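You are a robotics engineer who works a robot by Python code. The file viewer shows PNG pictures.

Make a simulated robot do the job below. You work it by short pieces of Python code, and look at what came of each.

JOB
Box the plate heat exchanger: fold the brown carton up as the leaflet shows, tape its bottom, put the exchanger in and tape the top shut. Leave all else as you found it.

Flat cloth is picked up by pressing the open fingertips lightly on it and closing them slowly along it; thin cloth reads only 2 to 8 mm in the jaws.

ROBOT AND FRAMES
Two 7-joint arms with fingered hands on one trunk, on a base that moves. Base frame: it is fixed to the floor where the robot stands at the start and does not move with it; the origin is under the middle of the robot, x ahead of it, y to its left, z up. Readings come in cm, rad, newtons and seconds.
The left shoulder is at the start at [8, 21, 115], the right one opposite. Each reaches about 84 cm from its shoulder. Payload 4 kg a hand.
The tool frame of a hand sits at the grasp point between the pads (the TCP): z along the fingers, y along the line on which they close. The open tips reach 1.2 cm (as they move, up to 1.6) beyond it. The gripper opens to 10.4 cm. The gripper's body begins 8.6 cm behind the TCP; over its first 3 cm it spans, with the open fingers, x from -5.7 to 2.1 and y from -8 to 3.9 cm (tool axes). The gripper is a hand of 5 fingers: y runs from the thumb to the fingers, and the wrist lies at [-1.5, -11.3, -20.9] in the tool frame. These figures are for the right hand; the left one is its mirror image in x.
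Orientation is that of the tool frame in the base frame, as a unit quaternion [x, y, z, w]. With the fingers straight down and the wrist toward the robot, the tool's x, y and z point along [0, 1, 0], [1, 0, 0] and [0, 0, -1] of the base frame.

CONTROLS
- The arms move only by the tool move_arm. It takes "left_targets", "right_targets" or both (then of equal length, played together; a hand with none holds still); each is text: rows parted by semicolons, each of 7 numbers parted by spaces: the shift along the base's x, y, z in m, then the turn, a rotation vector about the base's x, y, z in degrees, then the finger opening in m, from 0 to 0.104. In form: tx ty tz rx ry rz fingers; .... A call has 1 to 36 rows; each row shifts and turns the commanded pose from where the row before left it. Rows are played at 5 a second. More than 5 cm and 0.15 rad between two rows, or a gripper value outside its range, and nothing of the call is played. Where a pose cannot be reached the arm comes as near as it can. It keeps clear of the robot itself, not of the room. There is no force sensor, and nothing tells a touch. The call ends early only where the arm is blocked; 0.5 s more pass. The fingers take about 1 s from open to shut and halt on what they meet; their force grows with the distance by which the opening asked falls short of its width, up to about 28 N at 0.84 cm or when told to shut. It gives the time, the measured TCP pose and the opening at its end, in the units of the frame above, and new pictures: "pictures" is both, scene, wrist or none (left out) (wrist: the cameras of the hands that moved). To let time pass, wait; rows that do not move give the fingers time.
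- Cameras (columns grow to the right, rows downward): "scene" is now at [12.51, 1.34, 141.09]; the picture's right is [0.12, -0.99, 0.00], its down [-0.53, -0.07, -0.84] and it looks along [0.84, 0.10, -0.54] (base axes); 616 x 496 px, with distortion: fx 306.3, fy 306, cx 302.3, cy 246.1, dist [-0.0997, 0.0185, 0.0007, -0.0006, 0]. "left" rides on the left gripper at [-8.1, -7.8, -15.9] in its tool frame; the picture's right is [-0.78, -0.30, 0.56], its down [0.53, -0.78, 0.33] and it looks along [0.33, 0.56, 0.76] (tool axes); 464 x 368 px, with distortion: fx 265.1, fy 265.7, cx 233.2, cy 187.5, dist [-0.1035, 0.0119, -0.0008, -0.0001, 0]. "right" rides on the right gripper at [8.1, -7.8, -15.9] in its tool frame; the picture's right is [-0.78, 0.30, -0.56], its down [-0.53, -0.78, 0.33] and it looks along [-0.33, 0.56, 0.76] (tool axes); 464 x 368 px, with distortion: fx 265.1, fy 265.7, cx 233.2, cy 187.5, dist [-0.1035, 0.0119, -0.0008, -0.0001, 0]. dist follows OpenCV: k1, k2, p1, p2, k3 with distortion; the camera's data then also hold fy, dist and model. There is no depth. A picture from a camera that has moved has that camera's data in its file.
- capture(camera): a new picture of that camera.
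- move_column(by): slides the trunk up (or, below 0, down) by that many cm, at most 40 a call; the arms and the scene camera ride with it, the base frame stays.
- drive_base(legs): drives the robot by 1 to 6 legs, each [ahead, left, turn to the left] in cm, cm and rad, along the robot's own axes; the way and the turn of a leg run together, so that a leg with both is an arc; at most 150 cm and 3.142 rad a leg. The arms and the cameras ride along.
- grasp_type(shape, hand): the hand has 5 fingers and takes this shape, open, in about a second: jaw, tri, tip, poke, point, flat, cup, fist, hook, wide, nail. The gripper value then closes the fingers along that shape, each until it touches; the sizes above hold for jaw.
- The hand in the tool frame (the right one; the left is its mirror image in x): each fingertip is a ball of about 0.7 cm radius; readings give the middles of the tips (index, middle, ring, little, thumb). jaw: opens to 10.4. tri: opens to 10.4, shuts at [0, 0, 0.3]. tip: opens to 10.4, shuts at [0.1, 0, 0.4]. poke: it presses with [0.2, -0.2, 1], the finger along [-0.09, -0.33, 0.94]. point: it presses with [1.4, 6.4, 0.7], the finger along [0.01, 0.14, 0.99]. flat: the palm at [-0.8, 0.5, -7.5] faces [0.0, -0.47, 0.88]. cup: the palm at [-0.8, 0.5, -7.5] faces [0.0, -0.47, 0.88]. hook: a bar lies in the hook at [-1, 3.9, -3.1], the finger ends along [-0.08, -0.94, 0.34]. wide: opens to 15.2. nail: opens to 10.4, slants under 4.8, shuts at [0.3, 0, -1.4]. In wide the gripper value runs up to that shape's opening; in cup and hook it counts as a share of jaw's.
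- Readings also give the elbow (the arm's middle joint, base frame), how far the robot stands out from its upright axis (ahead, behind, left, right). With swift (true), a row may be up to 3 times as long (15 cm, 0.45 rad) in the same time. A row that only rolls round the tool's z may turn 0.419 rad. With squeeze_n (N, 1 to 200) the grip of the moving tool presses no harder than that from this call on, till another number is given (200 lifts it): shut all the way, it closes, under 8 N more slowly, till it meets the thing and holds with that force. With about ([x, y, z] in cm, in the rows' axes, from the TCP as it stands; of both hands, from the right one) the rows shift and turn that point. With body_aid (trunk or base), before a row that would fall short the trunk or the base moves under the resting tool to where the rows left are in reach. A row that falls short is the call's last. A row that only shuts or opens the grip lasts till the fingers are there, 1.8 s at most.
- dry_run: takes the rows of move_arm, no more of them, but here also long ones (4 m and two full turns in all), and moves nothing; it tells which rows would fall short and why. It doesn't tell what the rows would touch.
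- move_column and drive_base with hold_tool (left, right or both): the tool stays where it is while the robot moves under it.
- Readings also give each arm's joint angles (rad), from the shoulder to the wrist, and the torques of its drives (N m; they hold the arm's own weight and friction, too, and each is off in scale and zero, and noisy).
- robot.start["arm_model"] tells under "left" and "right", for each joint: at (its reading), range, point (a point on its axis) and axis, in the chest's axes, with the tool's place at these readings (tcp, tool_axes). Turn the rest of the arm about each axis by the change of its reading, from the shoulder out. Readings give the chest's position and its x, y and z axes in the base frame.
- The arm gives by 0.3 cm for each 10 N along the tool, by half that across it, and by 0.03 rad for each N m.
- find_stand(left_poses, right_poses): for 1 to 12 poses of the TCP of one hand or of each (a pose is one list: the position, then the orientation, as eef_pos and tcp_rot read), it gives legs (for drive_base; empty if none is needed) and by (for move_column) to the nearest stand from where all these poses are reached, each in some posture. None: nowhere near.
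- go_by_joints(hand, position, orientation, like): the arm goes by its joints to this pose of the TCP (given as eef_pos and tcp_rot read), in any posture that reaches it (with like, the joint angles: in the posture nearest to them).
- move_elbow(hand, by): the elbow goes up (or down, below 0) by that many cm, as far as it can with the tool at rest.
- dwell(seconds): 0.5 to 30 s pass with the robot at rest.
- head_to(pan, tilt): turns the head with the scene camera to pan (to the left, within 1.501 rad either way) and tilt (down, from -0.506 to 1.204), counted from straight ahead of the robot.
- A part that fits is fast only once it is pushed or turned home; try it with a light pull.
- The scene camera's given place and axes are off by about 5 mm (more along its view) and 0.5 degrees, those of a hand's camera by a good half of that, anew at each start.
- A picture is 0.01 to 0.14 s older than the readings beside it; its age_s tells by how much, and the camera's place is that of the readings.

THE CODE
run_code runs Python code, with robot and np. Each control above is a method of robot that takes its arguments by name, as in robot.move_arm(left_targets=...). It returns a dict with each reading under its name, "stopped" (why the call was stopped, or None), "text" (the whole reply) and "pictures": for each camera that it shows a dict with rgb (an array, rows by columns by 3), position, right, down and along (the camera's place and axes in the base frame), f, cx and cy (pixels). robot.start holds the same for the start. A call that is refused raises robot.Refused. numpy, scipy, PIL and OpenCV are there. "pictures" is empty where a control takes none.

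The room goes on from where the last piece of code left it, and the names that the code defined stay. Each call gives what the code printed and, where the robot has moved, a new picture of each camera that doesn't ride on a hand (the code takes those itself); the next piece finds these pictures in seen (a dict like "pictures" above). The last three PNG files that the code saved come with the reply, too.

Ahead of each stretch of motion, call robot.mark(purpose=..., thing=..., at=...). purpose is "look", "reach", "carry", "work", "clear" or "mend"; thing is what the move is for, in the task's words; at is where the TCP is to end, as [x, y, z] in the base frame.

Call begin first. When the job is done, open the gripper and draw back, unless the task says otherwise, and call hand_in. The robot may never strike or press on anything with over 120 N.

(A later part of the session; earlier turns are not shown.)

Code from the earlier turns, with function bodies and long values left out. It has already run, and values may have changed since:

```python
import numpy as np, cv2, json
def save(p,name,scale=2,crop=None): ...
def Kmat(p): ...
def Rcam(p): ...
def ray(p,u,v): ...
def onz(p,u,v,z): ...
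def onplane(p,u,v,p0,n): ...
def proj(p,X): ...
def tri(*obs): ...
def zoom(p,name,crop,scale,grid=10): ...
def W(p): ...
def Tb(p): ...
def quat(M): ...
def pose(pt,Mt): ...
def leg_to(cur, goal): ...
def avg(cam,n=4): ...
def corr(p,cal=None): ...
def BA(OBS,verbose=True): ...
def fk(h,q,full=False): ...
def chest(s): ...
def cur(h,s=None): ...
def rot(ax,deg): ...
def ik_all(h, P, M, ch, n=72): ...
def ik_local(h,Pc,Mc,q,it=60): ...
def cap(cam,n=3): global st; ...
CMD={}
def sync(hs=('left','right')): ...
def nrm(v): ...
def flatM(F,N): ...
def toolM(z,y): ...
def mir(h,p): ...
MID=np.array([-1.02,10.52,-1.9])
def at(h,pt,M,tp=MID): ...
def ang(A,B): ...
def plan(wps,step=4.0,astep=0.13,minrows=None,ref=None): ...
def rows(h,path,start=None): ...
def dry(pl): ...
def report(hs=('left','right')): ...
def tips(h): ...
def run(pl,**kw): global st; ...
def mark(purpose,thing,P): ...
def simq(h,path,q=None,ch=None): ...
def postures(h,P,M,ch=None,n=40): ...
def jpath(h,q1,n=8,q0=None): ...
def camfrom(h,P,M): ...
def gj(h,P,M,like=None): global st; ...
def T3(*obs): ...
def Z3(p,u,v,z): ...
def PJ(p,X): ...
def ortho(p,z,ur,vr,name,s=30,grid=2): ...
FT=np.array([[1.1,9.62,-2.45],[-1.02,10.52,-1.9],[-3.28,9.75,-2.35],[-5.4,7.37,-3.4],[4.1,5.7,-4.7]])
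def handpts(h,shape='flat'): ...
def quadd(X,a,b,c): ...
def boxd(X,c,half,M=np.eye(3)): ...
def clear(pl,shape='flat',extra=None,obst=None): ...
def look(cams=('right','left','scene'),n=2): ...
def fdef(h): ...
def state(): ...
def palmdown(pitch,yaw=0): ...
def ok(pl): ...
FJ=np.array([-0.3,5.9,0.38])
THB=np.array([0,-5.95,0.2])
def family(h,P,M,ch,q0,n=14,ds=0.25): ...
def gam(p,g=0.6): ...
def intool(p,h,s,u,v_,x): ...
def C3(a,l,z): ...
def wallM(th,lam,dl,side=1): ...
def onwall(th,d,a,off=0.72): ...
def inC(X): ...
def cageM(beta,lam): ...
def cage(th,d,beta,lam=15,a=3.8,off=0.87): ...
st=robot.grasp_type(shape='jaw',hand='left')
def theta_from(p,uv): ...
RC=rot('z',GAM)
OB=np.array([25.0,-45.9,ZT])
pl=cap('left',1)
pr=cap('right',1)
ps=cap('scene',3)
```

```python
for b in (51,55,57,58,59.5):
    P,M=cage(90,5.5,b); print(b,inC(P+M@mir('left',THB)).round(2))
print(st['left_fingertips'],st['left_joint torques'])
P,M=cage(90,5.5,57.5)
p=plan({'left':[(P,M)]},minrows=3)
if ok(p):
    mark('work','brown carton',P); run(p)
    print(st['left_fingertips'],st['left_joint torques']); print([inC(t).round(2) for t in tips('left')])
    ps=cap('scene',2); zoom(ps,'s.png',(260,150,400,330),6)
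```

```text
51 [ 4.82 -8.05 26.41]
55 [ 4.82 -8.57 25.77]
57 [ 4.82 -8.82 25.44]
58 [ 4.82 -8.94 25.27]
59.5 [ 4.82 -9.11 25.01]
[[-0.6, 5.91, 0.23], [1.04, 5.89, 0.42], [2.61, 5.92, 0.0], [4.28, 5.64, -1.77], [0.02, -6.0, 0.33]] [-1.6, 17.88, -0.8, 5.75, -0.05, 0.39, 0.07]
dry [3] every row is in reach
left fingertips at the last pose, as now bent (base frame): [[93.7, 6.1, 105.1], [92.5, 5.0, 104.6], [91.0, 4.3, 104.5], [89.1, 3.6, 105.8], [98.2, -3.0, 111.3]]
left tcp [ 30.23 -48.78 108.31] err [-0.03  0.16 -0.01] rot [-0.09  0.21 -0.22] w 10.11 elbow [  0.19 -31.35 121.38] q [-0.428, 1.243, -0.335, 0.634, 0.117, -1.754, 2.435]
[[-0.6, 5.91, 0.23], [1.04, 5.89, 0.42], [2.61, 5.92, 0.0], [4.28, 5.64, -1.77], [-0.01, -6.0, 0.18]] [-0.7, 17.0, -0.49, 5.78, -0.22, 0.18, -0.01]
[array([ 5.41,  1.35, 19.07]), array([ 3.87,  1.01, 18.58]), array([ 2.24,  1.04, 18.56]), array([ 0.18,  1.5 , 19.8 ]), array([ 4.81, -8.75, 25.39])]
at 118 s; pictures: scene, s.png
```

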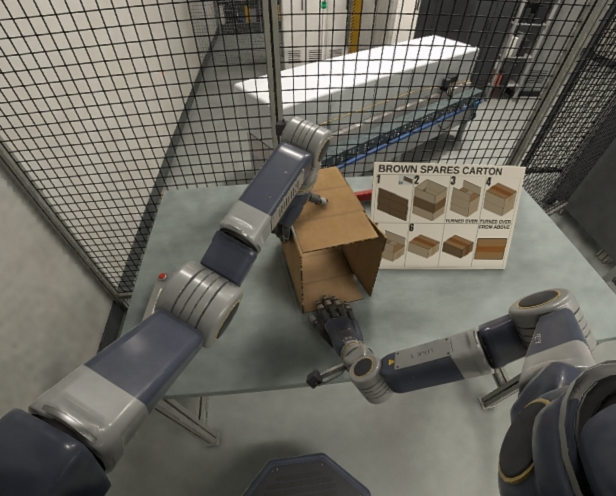

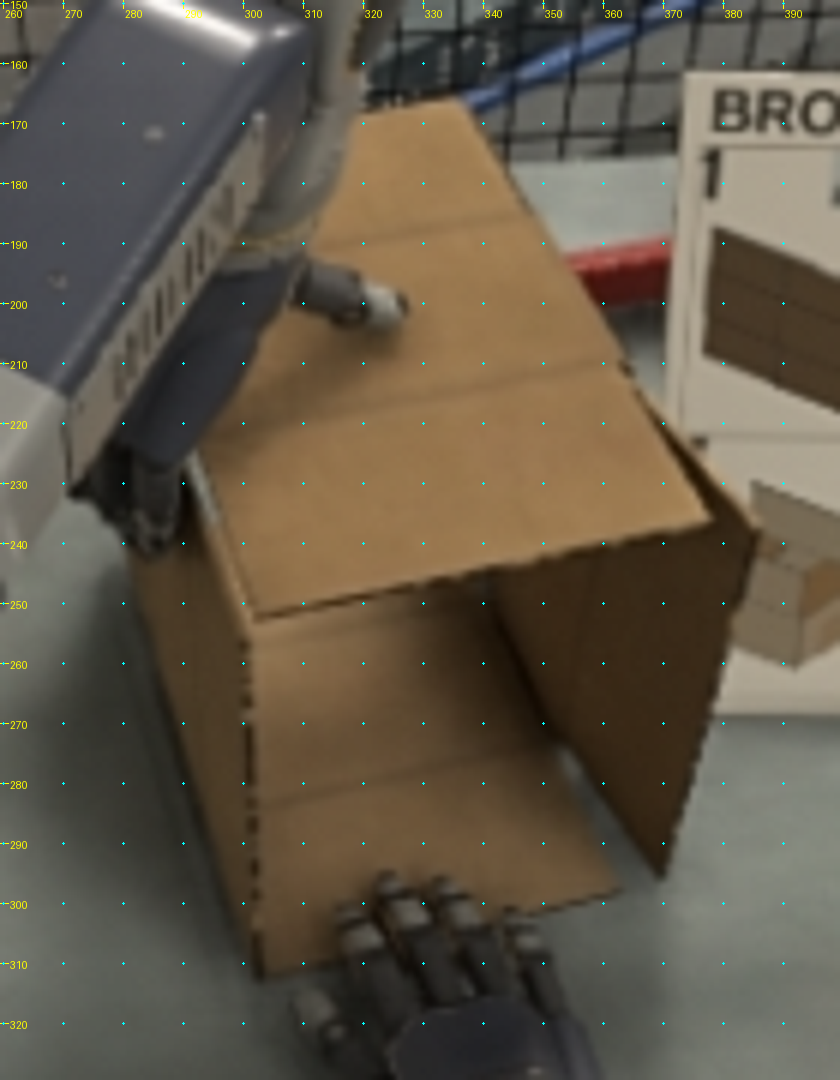

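```python
P,M=cage(90,5.5,60.5)
p=plan({'left':[(P,M)]},minrows=2)
if ok(p):
    mark('work','brown carton',P); run(p)
    print(st['left_fingertips'],st['left_joint torques']); print([inC(t).round(2) for t in tips('left')])
    ps=cap('scene',2); zoom(ps,'s.png',(260,150,400,330),6); pl=cap('left',2); save(pl,'l.png',2)
```

```text
dry [2] every row is in reach
left fingertips at the last pose, as now bent (base frame): [[93.8, 6.1, 105.1], [92.5, 5.0, 104.6], [91.0, 4.3, 104.5], [89.1, 3.6, 105.9], [98.3, -3.3, 110.9]]
left tcp [ 30.22 -48.98 108.33] err [-0.06  0.14  0.26] rot [-0.29 -0.28 -0.18] w 10.12 elbow [  0.45 -32.52 122.08] q [-0.454, 1.274, -0.354, 0.567, 0.096, -1.747, 2.442]
[[-0.6, 5.91, 0.23], [1.04, 5.89, 0.42], [2.61, 5.92, 0.0], [4.28, 5.64, -1.77], [-0.05, -6.21, 0.09]] [-0.29, 14.75, -1.07, 4.6, -0.29, -0.05, -0.13]
[array([ 5.4 ,  1.29, 19.34]), array([ 3.86,  0.98, 18.81]), array([ 2.24,  1.01, 18.79]), array([ 0.16,  1.41, 20.03]), array([ 4.77, -9.22, 25.35])]
at 119 s; pictures: scene, s.png, l.png
```

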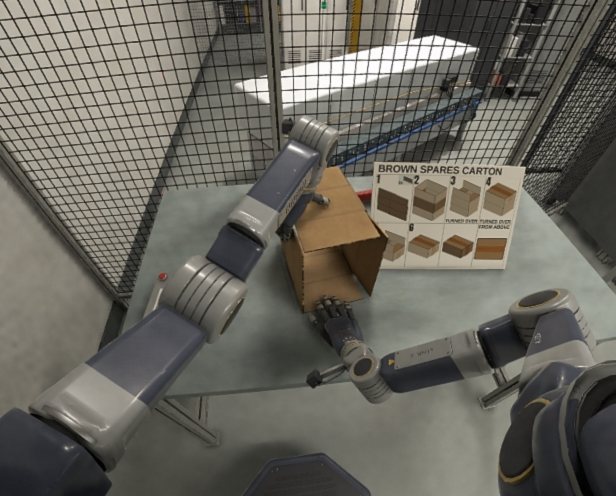

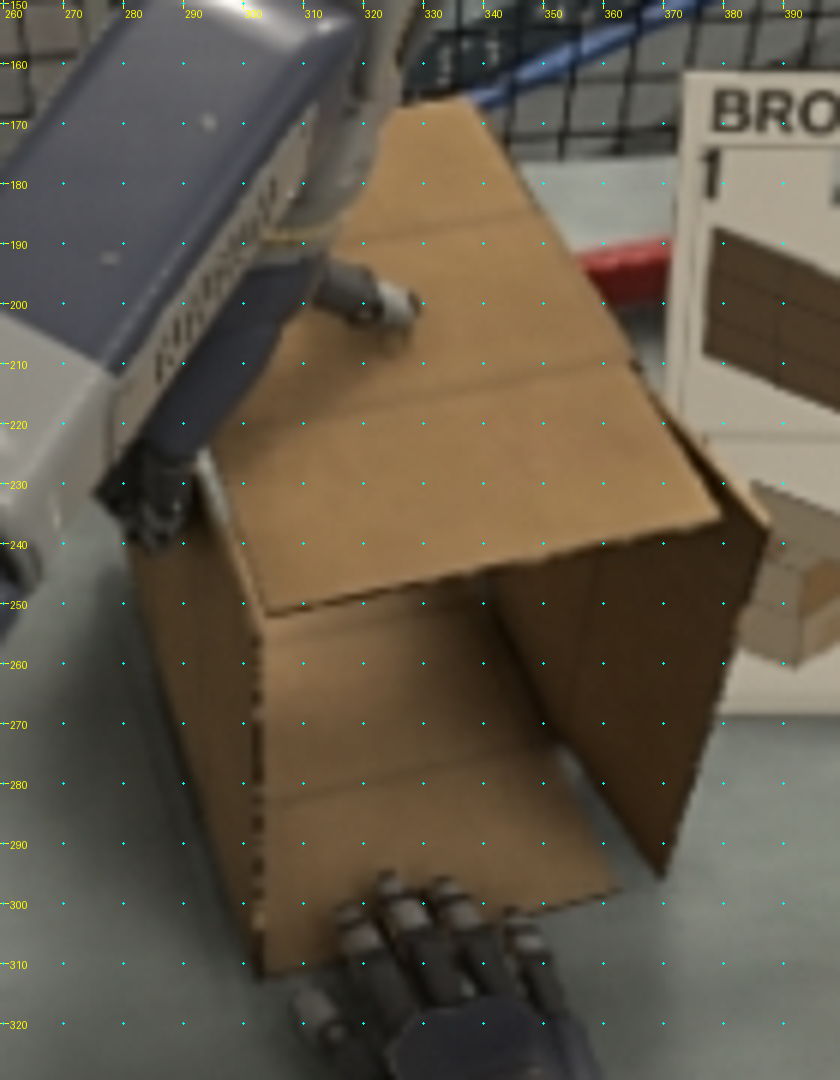

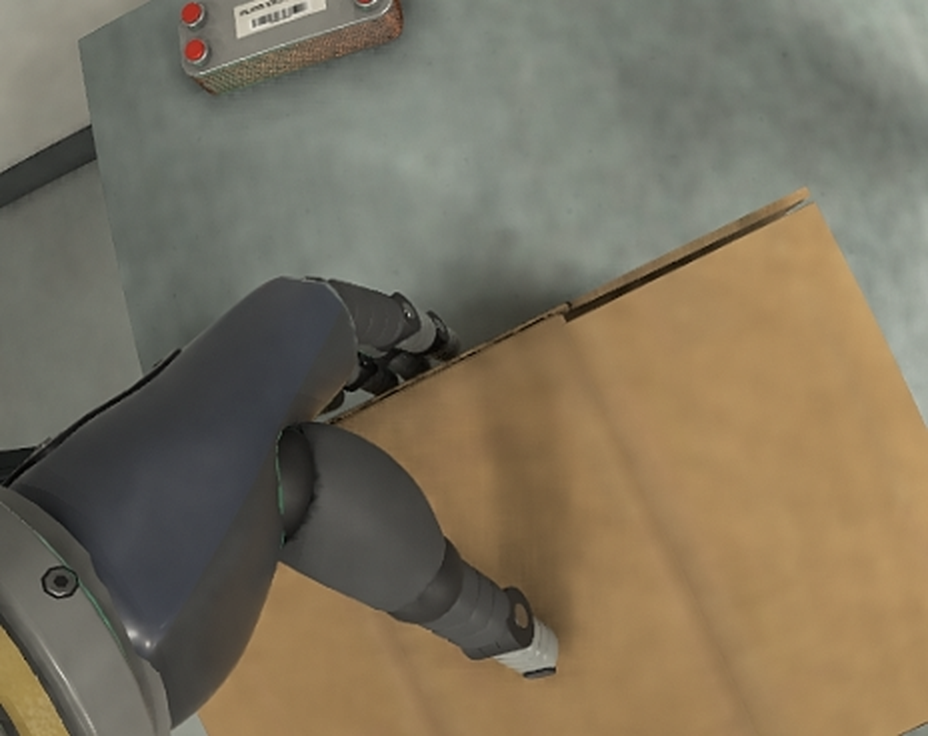

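```python
print(np.array(FT))
am=robot.start['arm_model']['right']
print([(j['range']) for j in am['joints']] if 'joints' in am else am)
print(inC(CMD['right'][0]+CMD['right'][1]@MID))
def flapc(phi,r=6.3,l=-8.5,off=0.9):
    f=np.radians(phi); return C3(-0.2-r*np.cos(f)-off*np.sin(f),l,24.4-r*np.sin(f)+off*np.cos(f))
def mk(yaw,p0,p1,l=-8.5):
    w=[at('right',C3(-7.5,-7.2,3.0),palmdown(13,10)),at('right',C3(-11.8,-7.8,10),palmdown(10,(yaw+10)/2)),at('right',C3(-12.0,l,22),palmdown(p0,yaw)),at('right',C3(-10.3,l,27.2),palmdown(p0,yaw)),at('right',C3(-6.8,l,26.6),palmdown(p0,yaw))]
    w+=[at('right',flapc(ph,l=l),palmdown(p0+(p1-p0)*ph/145,yaw+(8-yaw)*min(1,ph/110))) for ph in (20,45,70,95,120,145)]
    return plan({'right':w})
for yaw,p0,p1 in ((8,5,5),(20,5,5),(30,0,5),(8,-5,0)):
    p=mk(yaw,p0,p1); s=simq('right',p['right'])
    print(yaw,p0,p1,len(s),'maxerr',max(np.max(x[1]) for x in s))
    for x in s[::3]: print('  ',np.round(x[0],2),np.round(x[1],2),x[2].round(0),x[3].round(0))
    print(ok(p))
```

```text
[[ 1.1   9.62 -2.45]
 [-1.02 10.52 -1.9 ]
 [-3.28  9.75 -2.35]
 [-5.4   7.37 -3.4 ]
 [ 4.1   5.7  -4.7 ]]
{'at': [-0.64961, 1.00723, 0.32568, 1.48405, -0.51121, -1.77849, 0.09844], 'range': [[-1.8675, 1.8675], [-1.15192, 2.16421], [-2.56563, 2.56563], [0.03491, 2.56563], [-2.86234, 2.86234], [-2.00713, 2.00713], [-3.00197, 3.00197]], 'point': [[7.71, -21.2, 6.99], [7.73, -21.19, -0.01], [13.8, -16.58, -4.79], [26.77, -5.92, -17.57], [31.78, -6.03, -9.14], [45.06, -4.11, 6.23], [49.29, -4.09, 0.66]], 'axis': [[0.0024, 0.0016, -1.0], [0.6049, -0.7963, 0.0001], [0.6744, 0.5122, -0.5318], [0.4376, -0.8574, -0.2708], [0.6509, 0.0943, 0.7533], [0.0782, -0.9953, 0.057], [0.6048, 0.0019, -0.7964]], 'slides': [False, False, False, False, False, False, False], 'tcp':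 [56.48, -2.56, -14.65], 'tool_axes': [[0.0001, 1.0, 0.0024], [1.0, -0.0001, 0.0037], [0.0037, 0.0024, -1.0]]}
[-5.55 -6.98  0.15]
8 5 5 15 maxerr 0.008052807767473245
   [ 0.84  1.05 -2.52  1.72 -0.44 -1.    2.02] 0.0 [ -8. -84. 119.] [ -7. -59. 102.]
   [ 1.19  1.07 -2.54  2.12 -0.52 -1.12  1.73] 0.0 [-16. -89. 120.] [-12. -60. 111.]
   [ 1.18  1.22 -2.28  2.4  -0.27 -1.25  1.58] 0.01 [-15. -90. 124.] [-12. -60. 120.]
   [ 1.08  1.19 -2.17  2.21 -0.19 -1.14  1.56] 0.0 [-13. -89. 123.] [ -7. -60. 118.]
   [ 0.96  1.11 -2.13  1.92 -0.21 -0.99  1.59] 0.0 [-11. -86. 120.] [ -2. -59. 113.]
dry [15] right hand would fall short: row 3 (row 3: joint 3 at its end (1 is at the shoulder); short by 0.5 cm and 0.0 rad; another posture of the arm reaches the last pose; with body_aid the robot looks for a place from which the rows are in reach)
right fingertips at the last pose, as now bent (base frame): [[95.6, -1.6, 106.4], [97.8, -3.1, 106.2], [98.0, -5.4, 106.4], [96.8, -8.6, 106.6], [90.2, -1.3, 106.8]]
False
20 5 5 15 maxerr 0.00812711334440445
   [ 0.84  1.05 -2.52  1.72 -0.44 -1.    2.02] 0.0 [ -8. -84. 119.] [ -7. -59. 102.]
   [ 1.32  1.16 -2.54  2.11 -0.56 -0.84  1.69] 0.0 [-19. -91. 122.] [-11. -64. 111.]
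   [ 1.32  1.5  -2.32  2.36 -0.32 -0.78  1.68] 0.01 [-19. -92. 132.] [-11. -66. 120.]
   [ 1.15  1.43 -2.25  2.19 -0.23 -0.82  1.69] 0.0 [-14. -91. 130.] [ -6. -64. 118.]
   [ 0.93  1.21 -2.18  1.92 -0.21 -0.96  1.7 ] 0.0 [ -9. -87. 123.] [ -1. -59. 113.]
dry [15] every row is in reach
right fingertips at the last pose, as now bent (base frame): [[95.6, -1.6, 106.4], [97.8, -3.1, 106.2], [98.0, -5.4, 106.4], [96.8, -8.6, 106.6], [90.3, -1.3, 106.8]]
True
30 0 5 15 maxerr 0.01359952053124572
   [ 0.84  1.05 -2.52  1.72 -0.44 -1.    2.02] 0.0 [ -8. -84. 119.] [ -7. -59. 102.]
   [ 1.39  1.23 -2.54  2.06 -0.7  -0.62  1.77] 0.01 [-21. -91. 124.] [-11. -67. 110.]
   [ 1.48  1.5  -2.34  2.22 -0.72 -0.39  1.9 ] 0.0 [-23. -93. 132.] [ -9. -70. 118.]
   [ 1.23  1.46 -2.31  2.1  -0.57 -0.55  1.9 ] 0.01 [-16. -92. 131.] [ -5. -68. 116.]
   [ 0.91  1.26 -2.24  1.91 -0.29 -0.94  1.82] 0.0 [ -8. -87. 125.] [ -2. -60. 112.]
dry [15] every row is in reach
right fingertips at the last pose, as now bent (base frame): [[95.7, -1.6, 106.4], [97.8, -3.1, 106.2], [98.0, -5.4, 106.4], [96.8, -8.6, 106.6], [90.3, -1.3, 106.8]]
True
8 -5 0 15 maxerr 0.26479840120919107
   [ 0.84  1.05 -2.52  1.72 -0.44 -1.    2.02] 0.0 [ -8. -84. 119.] [ -7. -59. 102.]
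   [ 1.35  0.96 -2.57  2.09 -0.64 -1.03  1.64] 0.22 [-20. -88. 117.] [-13. -60. 109.]
   [ 1.34  1.06 -2.48  2.29 -0.69 -1.14  1.63] 0.0 [-20. -89. 120.] [-13. -60. 115.]
   [ 1.23  1.01 -2.31  2.13 -0.57 -1.04  1.6 ] 0.0 [-17. -88. 118.] [ -8. -60. 113.]
   [ 1.07  0.95 -2.16  1.86 -0.48 -0.92  1.61] 0.0 [-14. -86. 116.] [ -2. -59. 110.]
dry [15] right hand would fall short: row 3, 4, 5, 6 (row 3: joint 3 at its end (1 is at the shoulder); short by 0.4 cm and 0.0 rad; another posture of the arm reaches the last pose; with body_aid the robot looks for a place from which the rows are in reach)
right fingertips at the last pose, as now bent (base frame): [[95.6, -1.6, 106.3], [97.8, -3.1, 106.2], [98.0, -5.4, 106.3], [96.8, -8.6, 106.3], [90.2, -1.3, 106.3]]
False
at 119 s; pictures: scene
```

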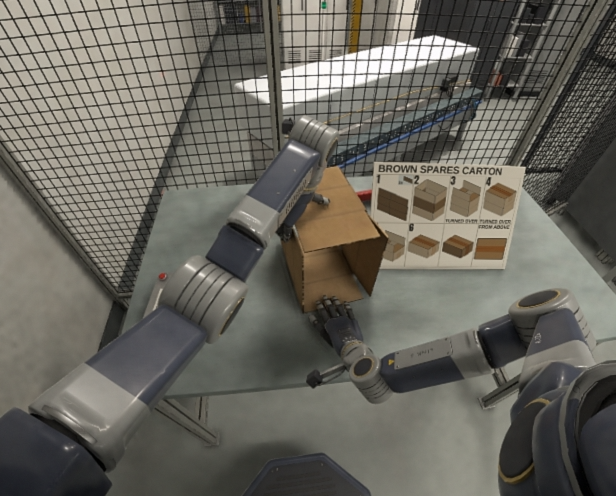

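```python
yaw,l=20,-8.5
w=[at('right',C3(-7.5,-7.2,3.0),palmdown(13,10)),at('right',C3(-11.8,-7.8,10),palmdown(10,15)),at('right',C3(-12.0,l,22),palmdown(5,yaw)),at('right',C3(-10.6,l,27.0),palmdown(5,yaw)),at('right',C3(-6.8,l,26.8),palmdown(5,yaw))]
p=plan({'right':w},step=[2.5,4,4,3,2.5])
if ok(p):
    mark('reach','brown carton short flap',w[-1][0]); run(p)
    ps=cap('scene',2); zoom(ps,'s.png',(260,150,400,330),6); pr=cap('right',2); save(pr,'r.png',2)
    print(st['left_fingertips'],st['left_joint torques'])
```

```text
dry [11] every row is in reach
right fingertips at the last pose, as now bent (base frame): [[85.6, -7.5, 113.1], [88.0, -8.5, 113.0], [88.7, -10.8, 113.1], [88.2, -14.2, 113.3], [80.3, -8.3, 113.6]]
right tcp [ 10.57 -57.39 106.96] err [-0.18 -0.01  0.04] rot [-0.2   0.01  0.12] w 9.6 elbow [-16.97 -91.56 131.75] q [1.251, 1.485, -2.131, 2.278, -0.056, -0.73, 1.524]
[[-0.6, 5.91, 0.23], [1.04, 5.89, 0.42], [2.61, 5.92, 0.0], [4.28, 5.64, -1.77], [0.01, -5.94, 0.12]] [-0.5, 13.85, -1.31, 4.0, -0.24, -0.22, -0.05]
at 124 s; pictures: scene, s.png, r.png
```

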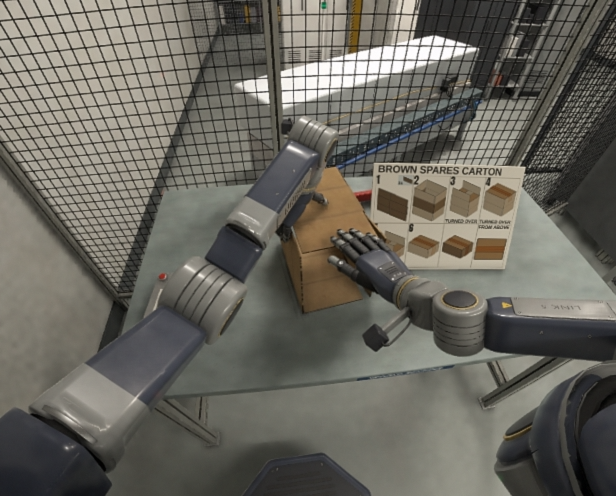

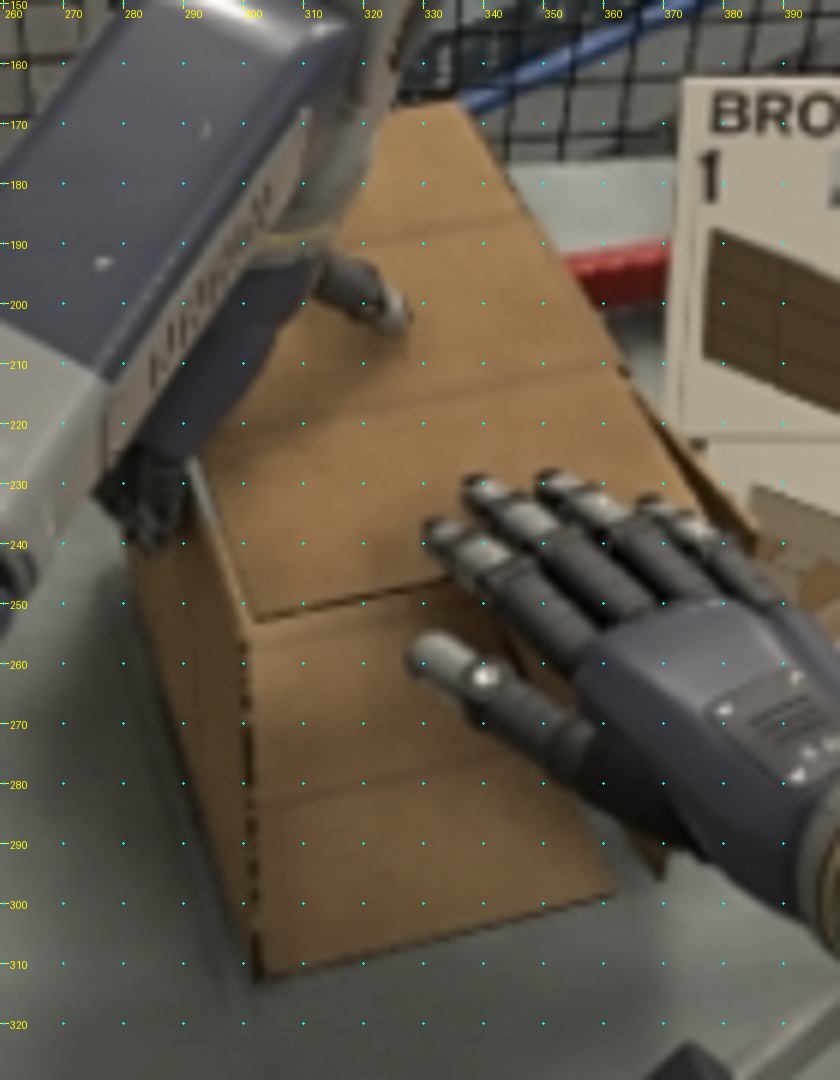

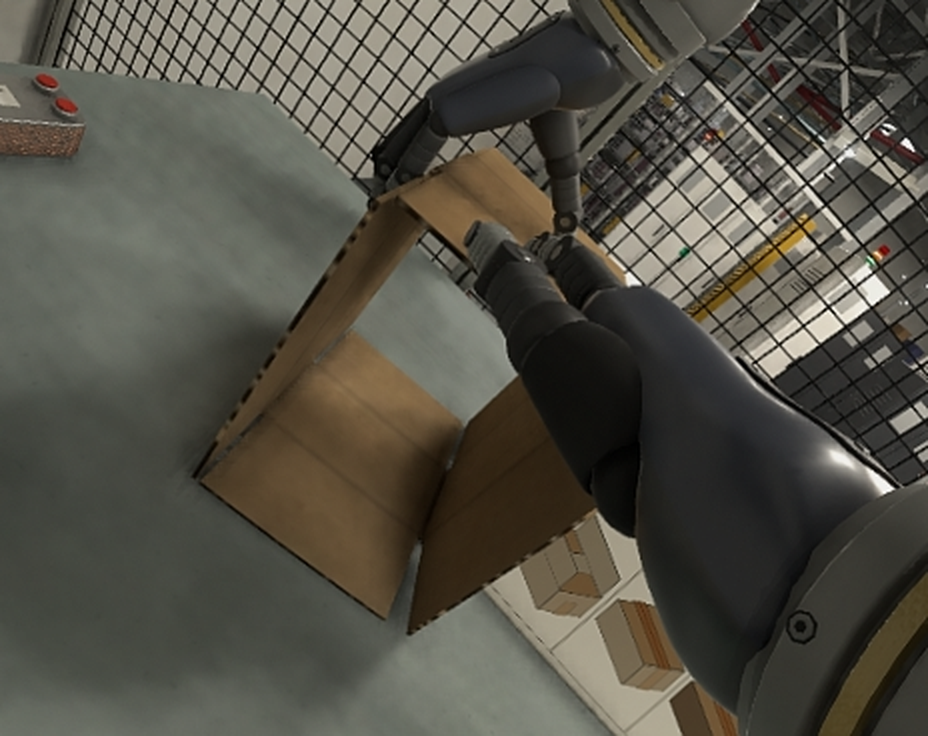

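```python
w=[at('right',flapc(ph,l=l),palmdown(5,yaw+(8-yaw)*min(1,ph/100))) for ph in (15,35,55,75,95,115,130,145)]
p=plan({'right':w},step=2.5)
if ok(p):
    mark('work','brown carton short flap',w[-1][0]); run(p)
    ps=cap('scene',2); zoom(ps,'s.png',(260,150,400,330),6); pr=cap('right',2); save(pr,'r.png',2)
    print(st['left_fingertips'],st['left_joint torques']); print(fdef('right'),st['right_joint torques'])
```

```text
dry [9] every row is in reach
right fingertips at the last pose, as now bent (base frame): [[95.7, -1.6, 106.4], [97.8, -3.1, 106.2], [98.0, -5.4, 106.4], [96.8, -8.6, 106.6], [90.3, -1.3, 106.8]]
right tcp [ 21.57 -53.86 100.17] err [-0.05  0.05 -0.  ] rot [-0.02  0.09  0.17] w 9.6 elbow [ -8.23 -85.01 121.18] q [0.874, 1.152, -1.974, 1.829, -0.052, -0.934, 1.494]
[[-0.6, 5.91, 0.23], [1.15, 5.77, 0.4], [2.61, 5.92, 0.0], [4.28, 5.64, -1.77], [-0.11, -6.09, 0.17]] [-1.74, 13.81, -0.8, 4.42, 0.27, -0.54, -0.25]
[[0.13, -0.07, -0.11], [-0.02, -0.19, 0.59], [-0.02, -0.02, 0.02], [-0.11, -0.0, -0.16], [0.02, -0.04, 0.05]] [-0.79, 10.69, 7.22, 3.11, -1.55, 0.27, 0.06]
at 130 s; pictures: scene, s.png, r.png
```

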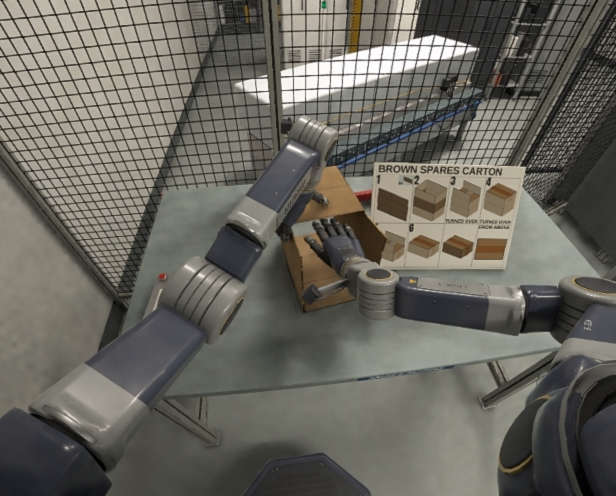

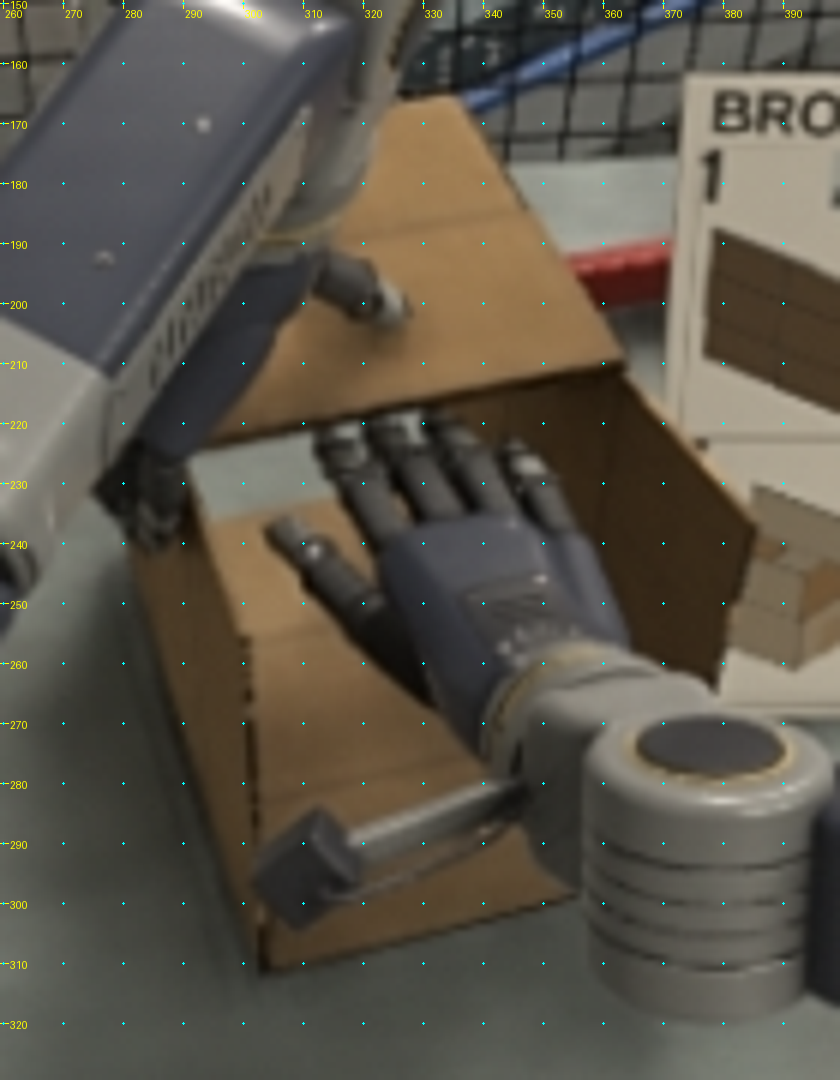

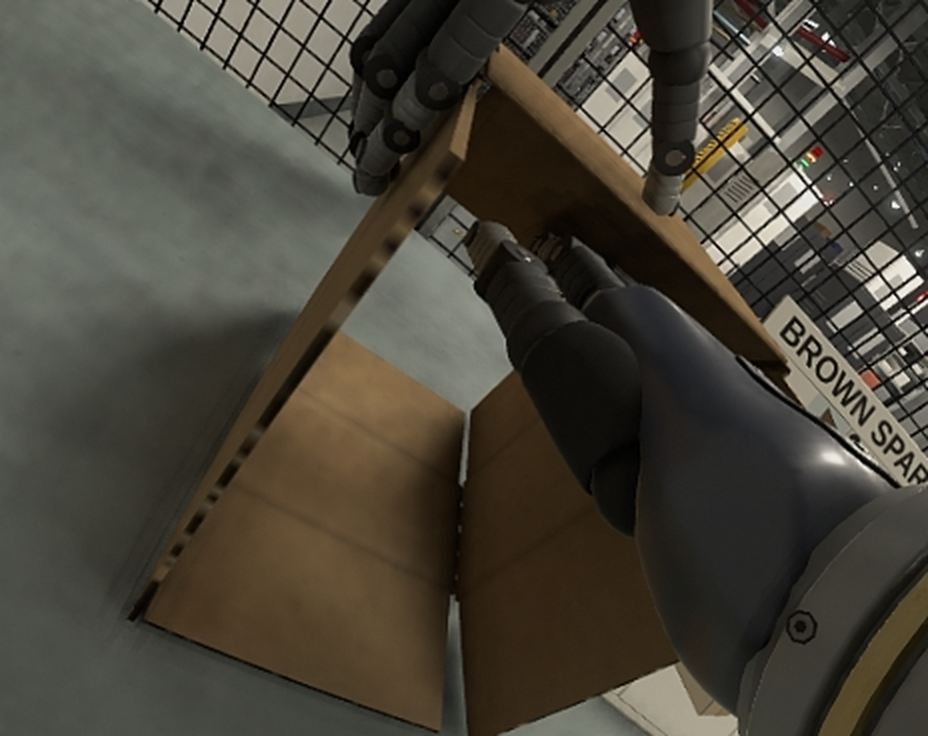

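```python
w=[at('right',C3(1.0,l,18.6),palmdown(5,8)),at('right',C3(-6.5,l,18.0),palmdown(5,12))]
p=plan({'right':w},step=2.5)
if ok(p):
    mark('clear','brown carton short flap',w[-1][0]); run(p)
    ps=cap('scene',2); zoom(ps,'s.png',(260,150,400,330),6); pr=cap('right',2); save(pr,'r.png',2)
    print(st['left_fingertips'],st['left_joint torques']); print(fdef('right'),st['right_joint torques'])
```

```text
dry [6] every row is in reach
right fingertips at the last pose, as now bent (base frame): [[86.0, -7.1, 104.3], [88.1, -8.3, 104.3], [88.6, -10.8, 104.3], [87.7, -14.0, 104.5], [80.6, -7.1, 104.8]]
right tcp [ 10.82 -56.03  98.1 ] err [-0.01  0.07 -0.02] rot [ 0.09  0.04 -0.19] w 9.6 elbow [-16.38 -88.85 120.81] q [1.21, 1.119, -2.318, 2.103, -0.379, -0.935, 1.585]
[[-0.6, 5.91, 0.23], [1.15, 5.88, 0.32], [2.61, 5.92, 0.0], [4.24, 5.72, -2.0], [-0.13, -5.83, 0.1]] [-1.29, 13.6, -1.02, 4.13, 0.06, -0.43, -0.18]
[[0.13, -0.07, -0.11], [-0.11, 0.02, -0.13], [-0.02, -0.02, 0.02], [-0.11, -0.0, -0.16], [0.02, -0.04, 0.05]] [-0.23, 7.47, 4.6, 5.01, -1.11, 0.12, 0.11]
at 136 s; pictures: scene, s.png, r.png
```

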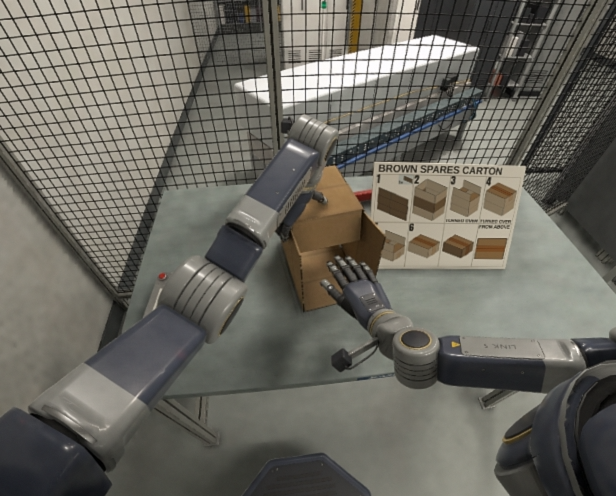

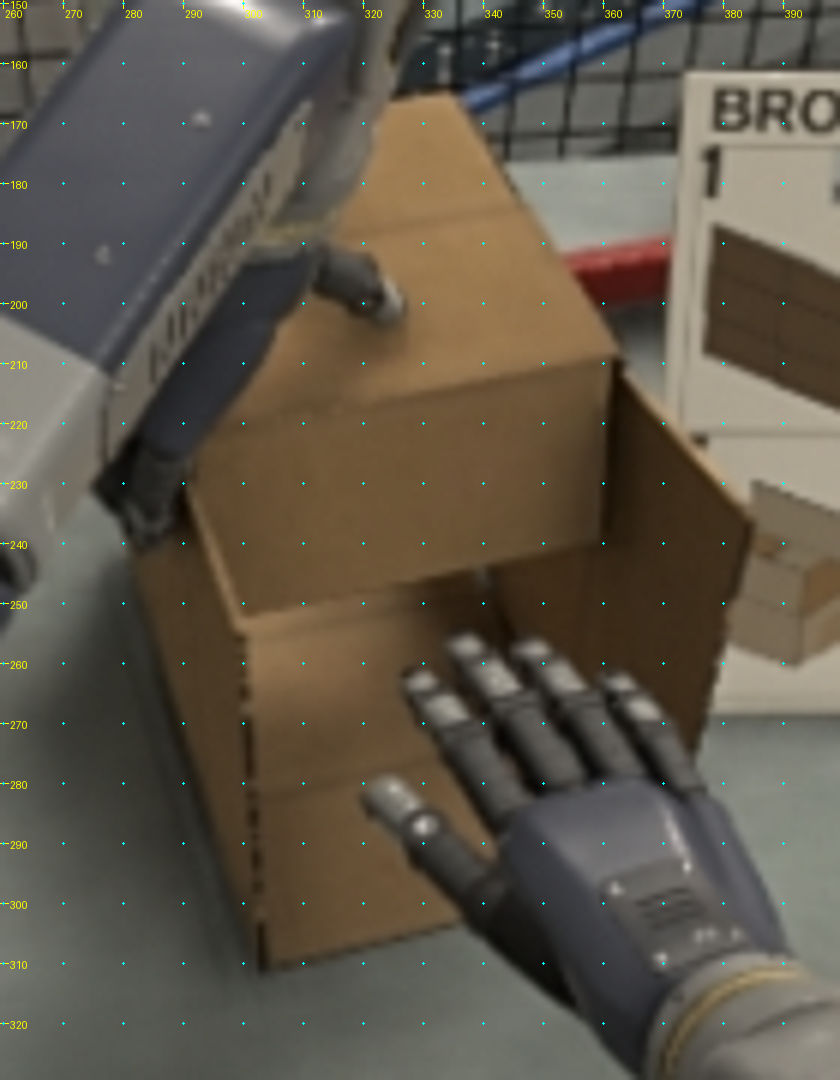

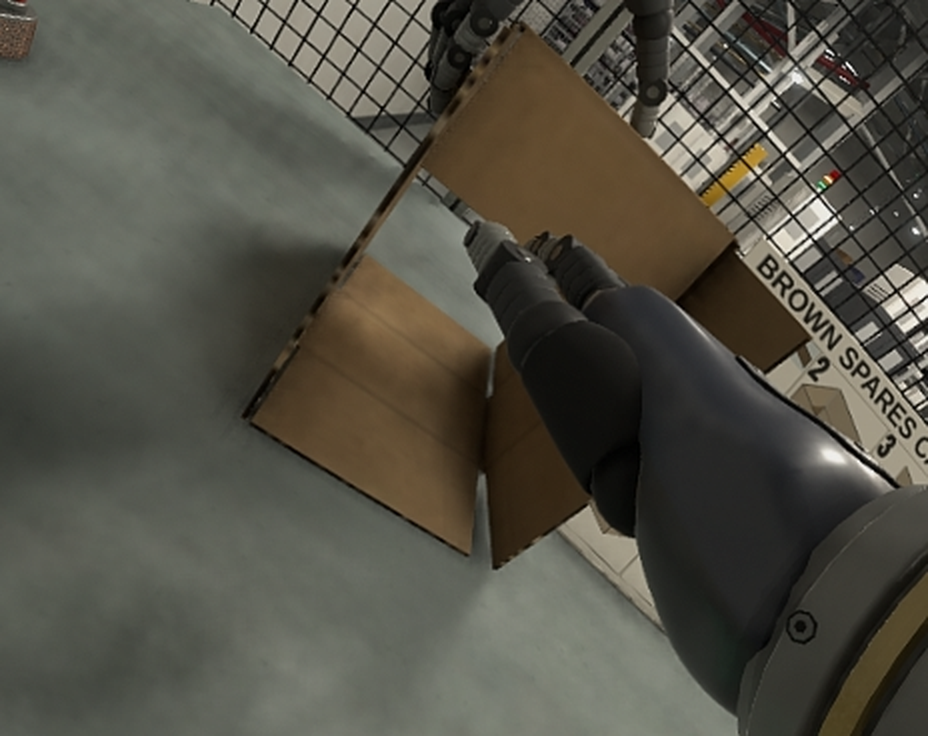

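```python
for ph in (60,70,75,80,85,90,100):
    f=np.radians(ph); X=C3(0.1-8.2*np.cos(f),-16.6,24.5-8.2*np.sin(f)); X2=C3(0.1-8.2*np.cos(f),-0.3,24.5-8.2*np.sin(f)); print(ph,PJ(ps,X)[0],PJ(pr,X)[0]*2,PJ(pr,X2)[0]*2)
print(T3((ps,360,239.5),(pr,678/2,301/2)), inC(T3((ps,360,239.5),(pr,678/2,301/2))[0]))
print(inC(T3((ps,361.5,208.5),(pr,733/2,240/2))[0]))
print('longflap R top tip',inC(T3((ps,384.5,236.5),(pr,808/2,336/2))[0]))
print('longflap L bottom tip',inC(T3((ps,302.8,311.5),(pr,246/2,416/2))[0]))
zoom(pr,'r.png',(100,0,420,300),3.5,20)
```

```text
60 [366.11 244.5 ] [664.23 358.76] [434.19 159.47]
70 [363.61 242.26] [651.39 353.56] [430.73 163.75]
75 [362.39 240.83] [646.39 349.91] [430.26 164.24]
80 [361.19 239.19] [642.29 345.64] [430.54 163.74]
85 [360.03 237.38] [639.08 340.82] [431.53 162.31]
90 [358.91 235.41] [636.72 335.5 ] [433.18 160.04]
100 [356.82 231.03] [634.41 323.59] [438.23 153.19]
(array([ 22.69, -60.7 , 106.22]), [0.15, 0.15]) [ -4.4  -14.32  20.22]
[  1.18 -16.55  24.16]
longflap R top tip [ -7.87 -18.14  23.71]
longflap L bottom tip [-7.95 -0.23  0.6 ]
at 136 s; pictures: r.png
```

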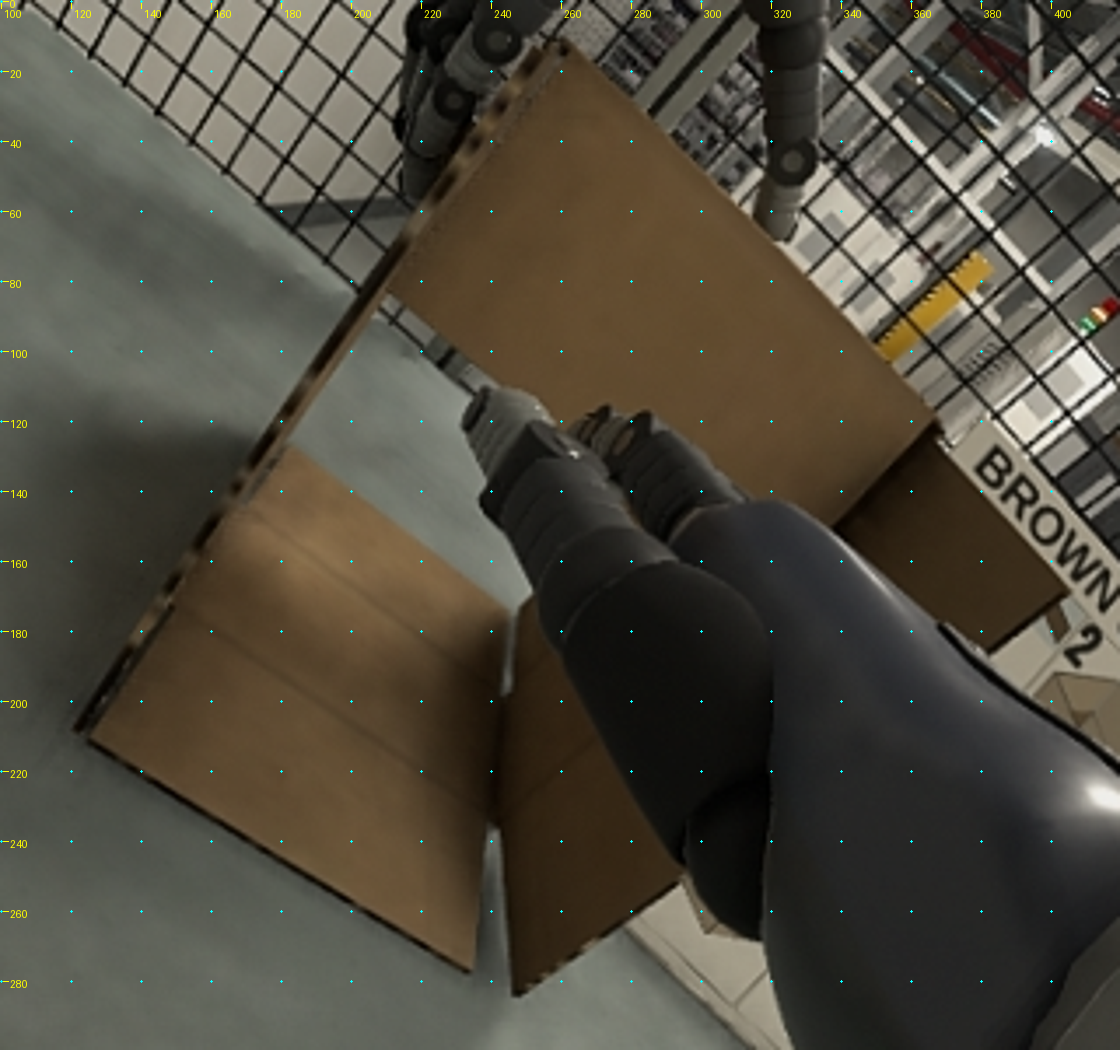

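```python
OB=OB+RC@np.array([0.55,0,0])
w=[at('right',flapc(85,r=6.5,l=l),palmdown(3,10)),at('right',flapc(120,r=6.5,l=l),palmdown(0,8)),at('right',flapc(145,r=6.7,l=l),palmdown(-4,8)),at('right',flapc(165,r=6.8,l=l,off=0.4),palmdown(-8,8))]
p=plan({'right':w},step=[3,2.5,2,1.5])
if ok(p):
    mark('work','brown carton short flap',w[-1][0]); run(p)
    pr=cap('right',2); save(pr,'r0.png',2); print(fdef('right'),st['right_joint torques'],st['left_joint torques'])
    w=[at('right',C3(2.5,l,18.6),palmdown(0,8)),at('right',C3(-5.5,l-0.5,16.5),palmdown(5,12))]
    p=plan({'right':w},step=3)
    if ok(p):
        mark('clear','brown carton short flap',w[-1][0]); run(p)
        ps=cap('scene',2); zoom(ps,'s.png',(260,150,400,330),6); pr=cap('right',2); save(pr,'r.png',2)
```

```text
dry [8] every row is in reach
right fingertips at the last pose, as now bent (base frame): [[97.7, -0.5, 108.3], [99.8, -1.9, 108.5], [100.0, -4.3, 108.3], [98.9, -7.5, 108.0], [92.3, -0.1, 107.8]]
right tcp [ 25.44 -53.15 100.55] err [-0.06  0.21  0.03] rot [ 0.01 -0.05 -0.23] w 9.6 elbow [-10.18 -83.35 117.01] q [0.885, 0.99, -1.957, 1.696, -0.469, -0.848, 1.644]
[[0.13, -0.07, -0.11], [-0.05, -0.06, 0.23], [-0.02, -0.02, 0.02], [-0.11, -0.0, -0.16], [0.02, -0.04, 0.05]] [-0.61, 10.76, 7.49, 4.52, -1.68, -0.14, 0.13] [-1.1, 13.22, -1.08, 3.94, -0.04, -0.48, -0.21]
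dry [5] every row is in reach
right fingertips at the last pose, as now bent (base frame): [[87.6, -6.8, 102.8], [89.8, -8.1, 102.9], [90.2, -10.5, 102.8], [89.3, -13.7, 103.0], [82.2, -6.8, 103.3]]
right tcp [ 12.32 -56.31  96.69] err [-0.12  0.06  0.07] rot [ 0.34 -0.22 -0.31] w 9.6 elbow [-16.1  -88.45 120.23] q [1.192, 1.091, -2.299, 2.016, -0.396, -0.876, 1.602]
at 144 s; pictures: scene, r0.png, s.png, r.png
```

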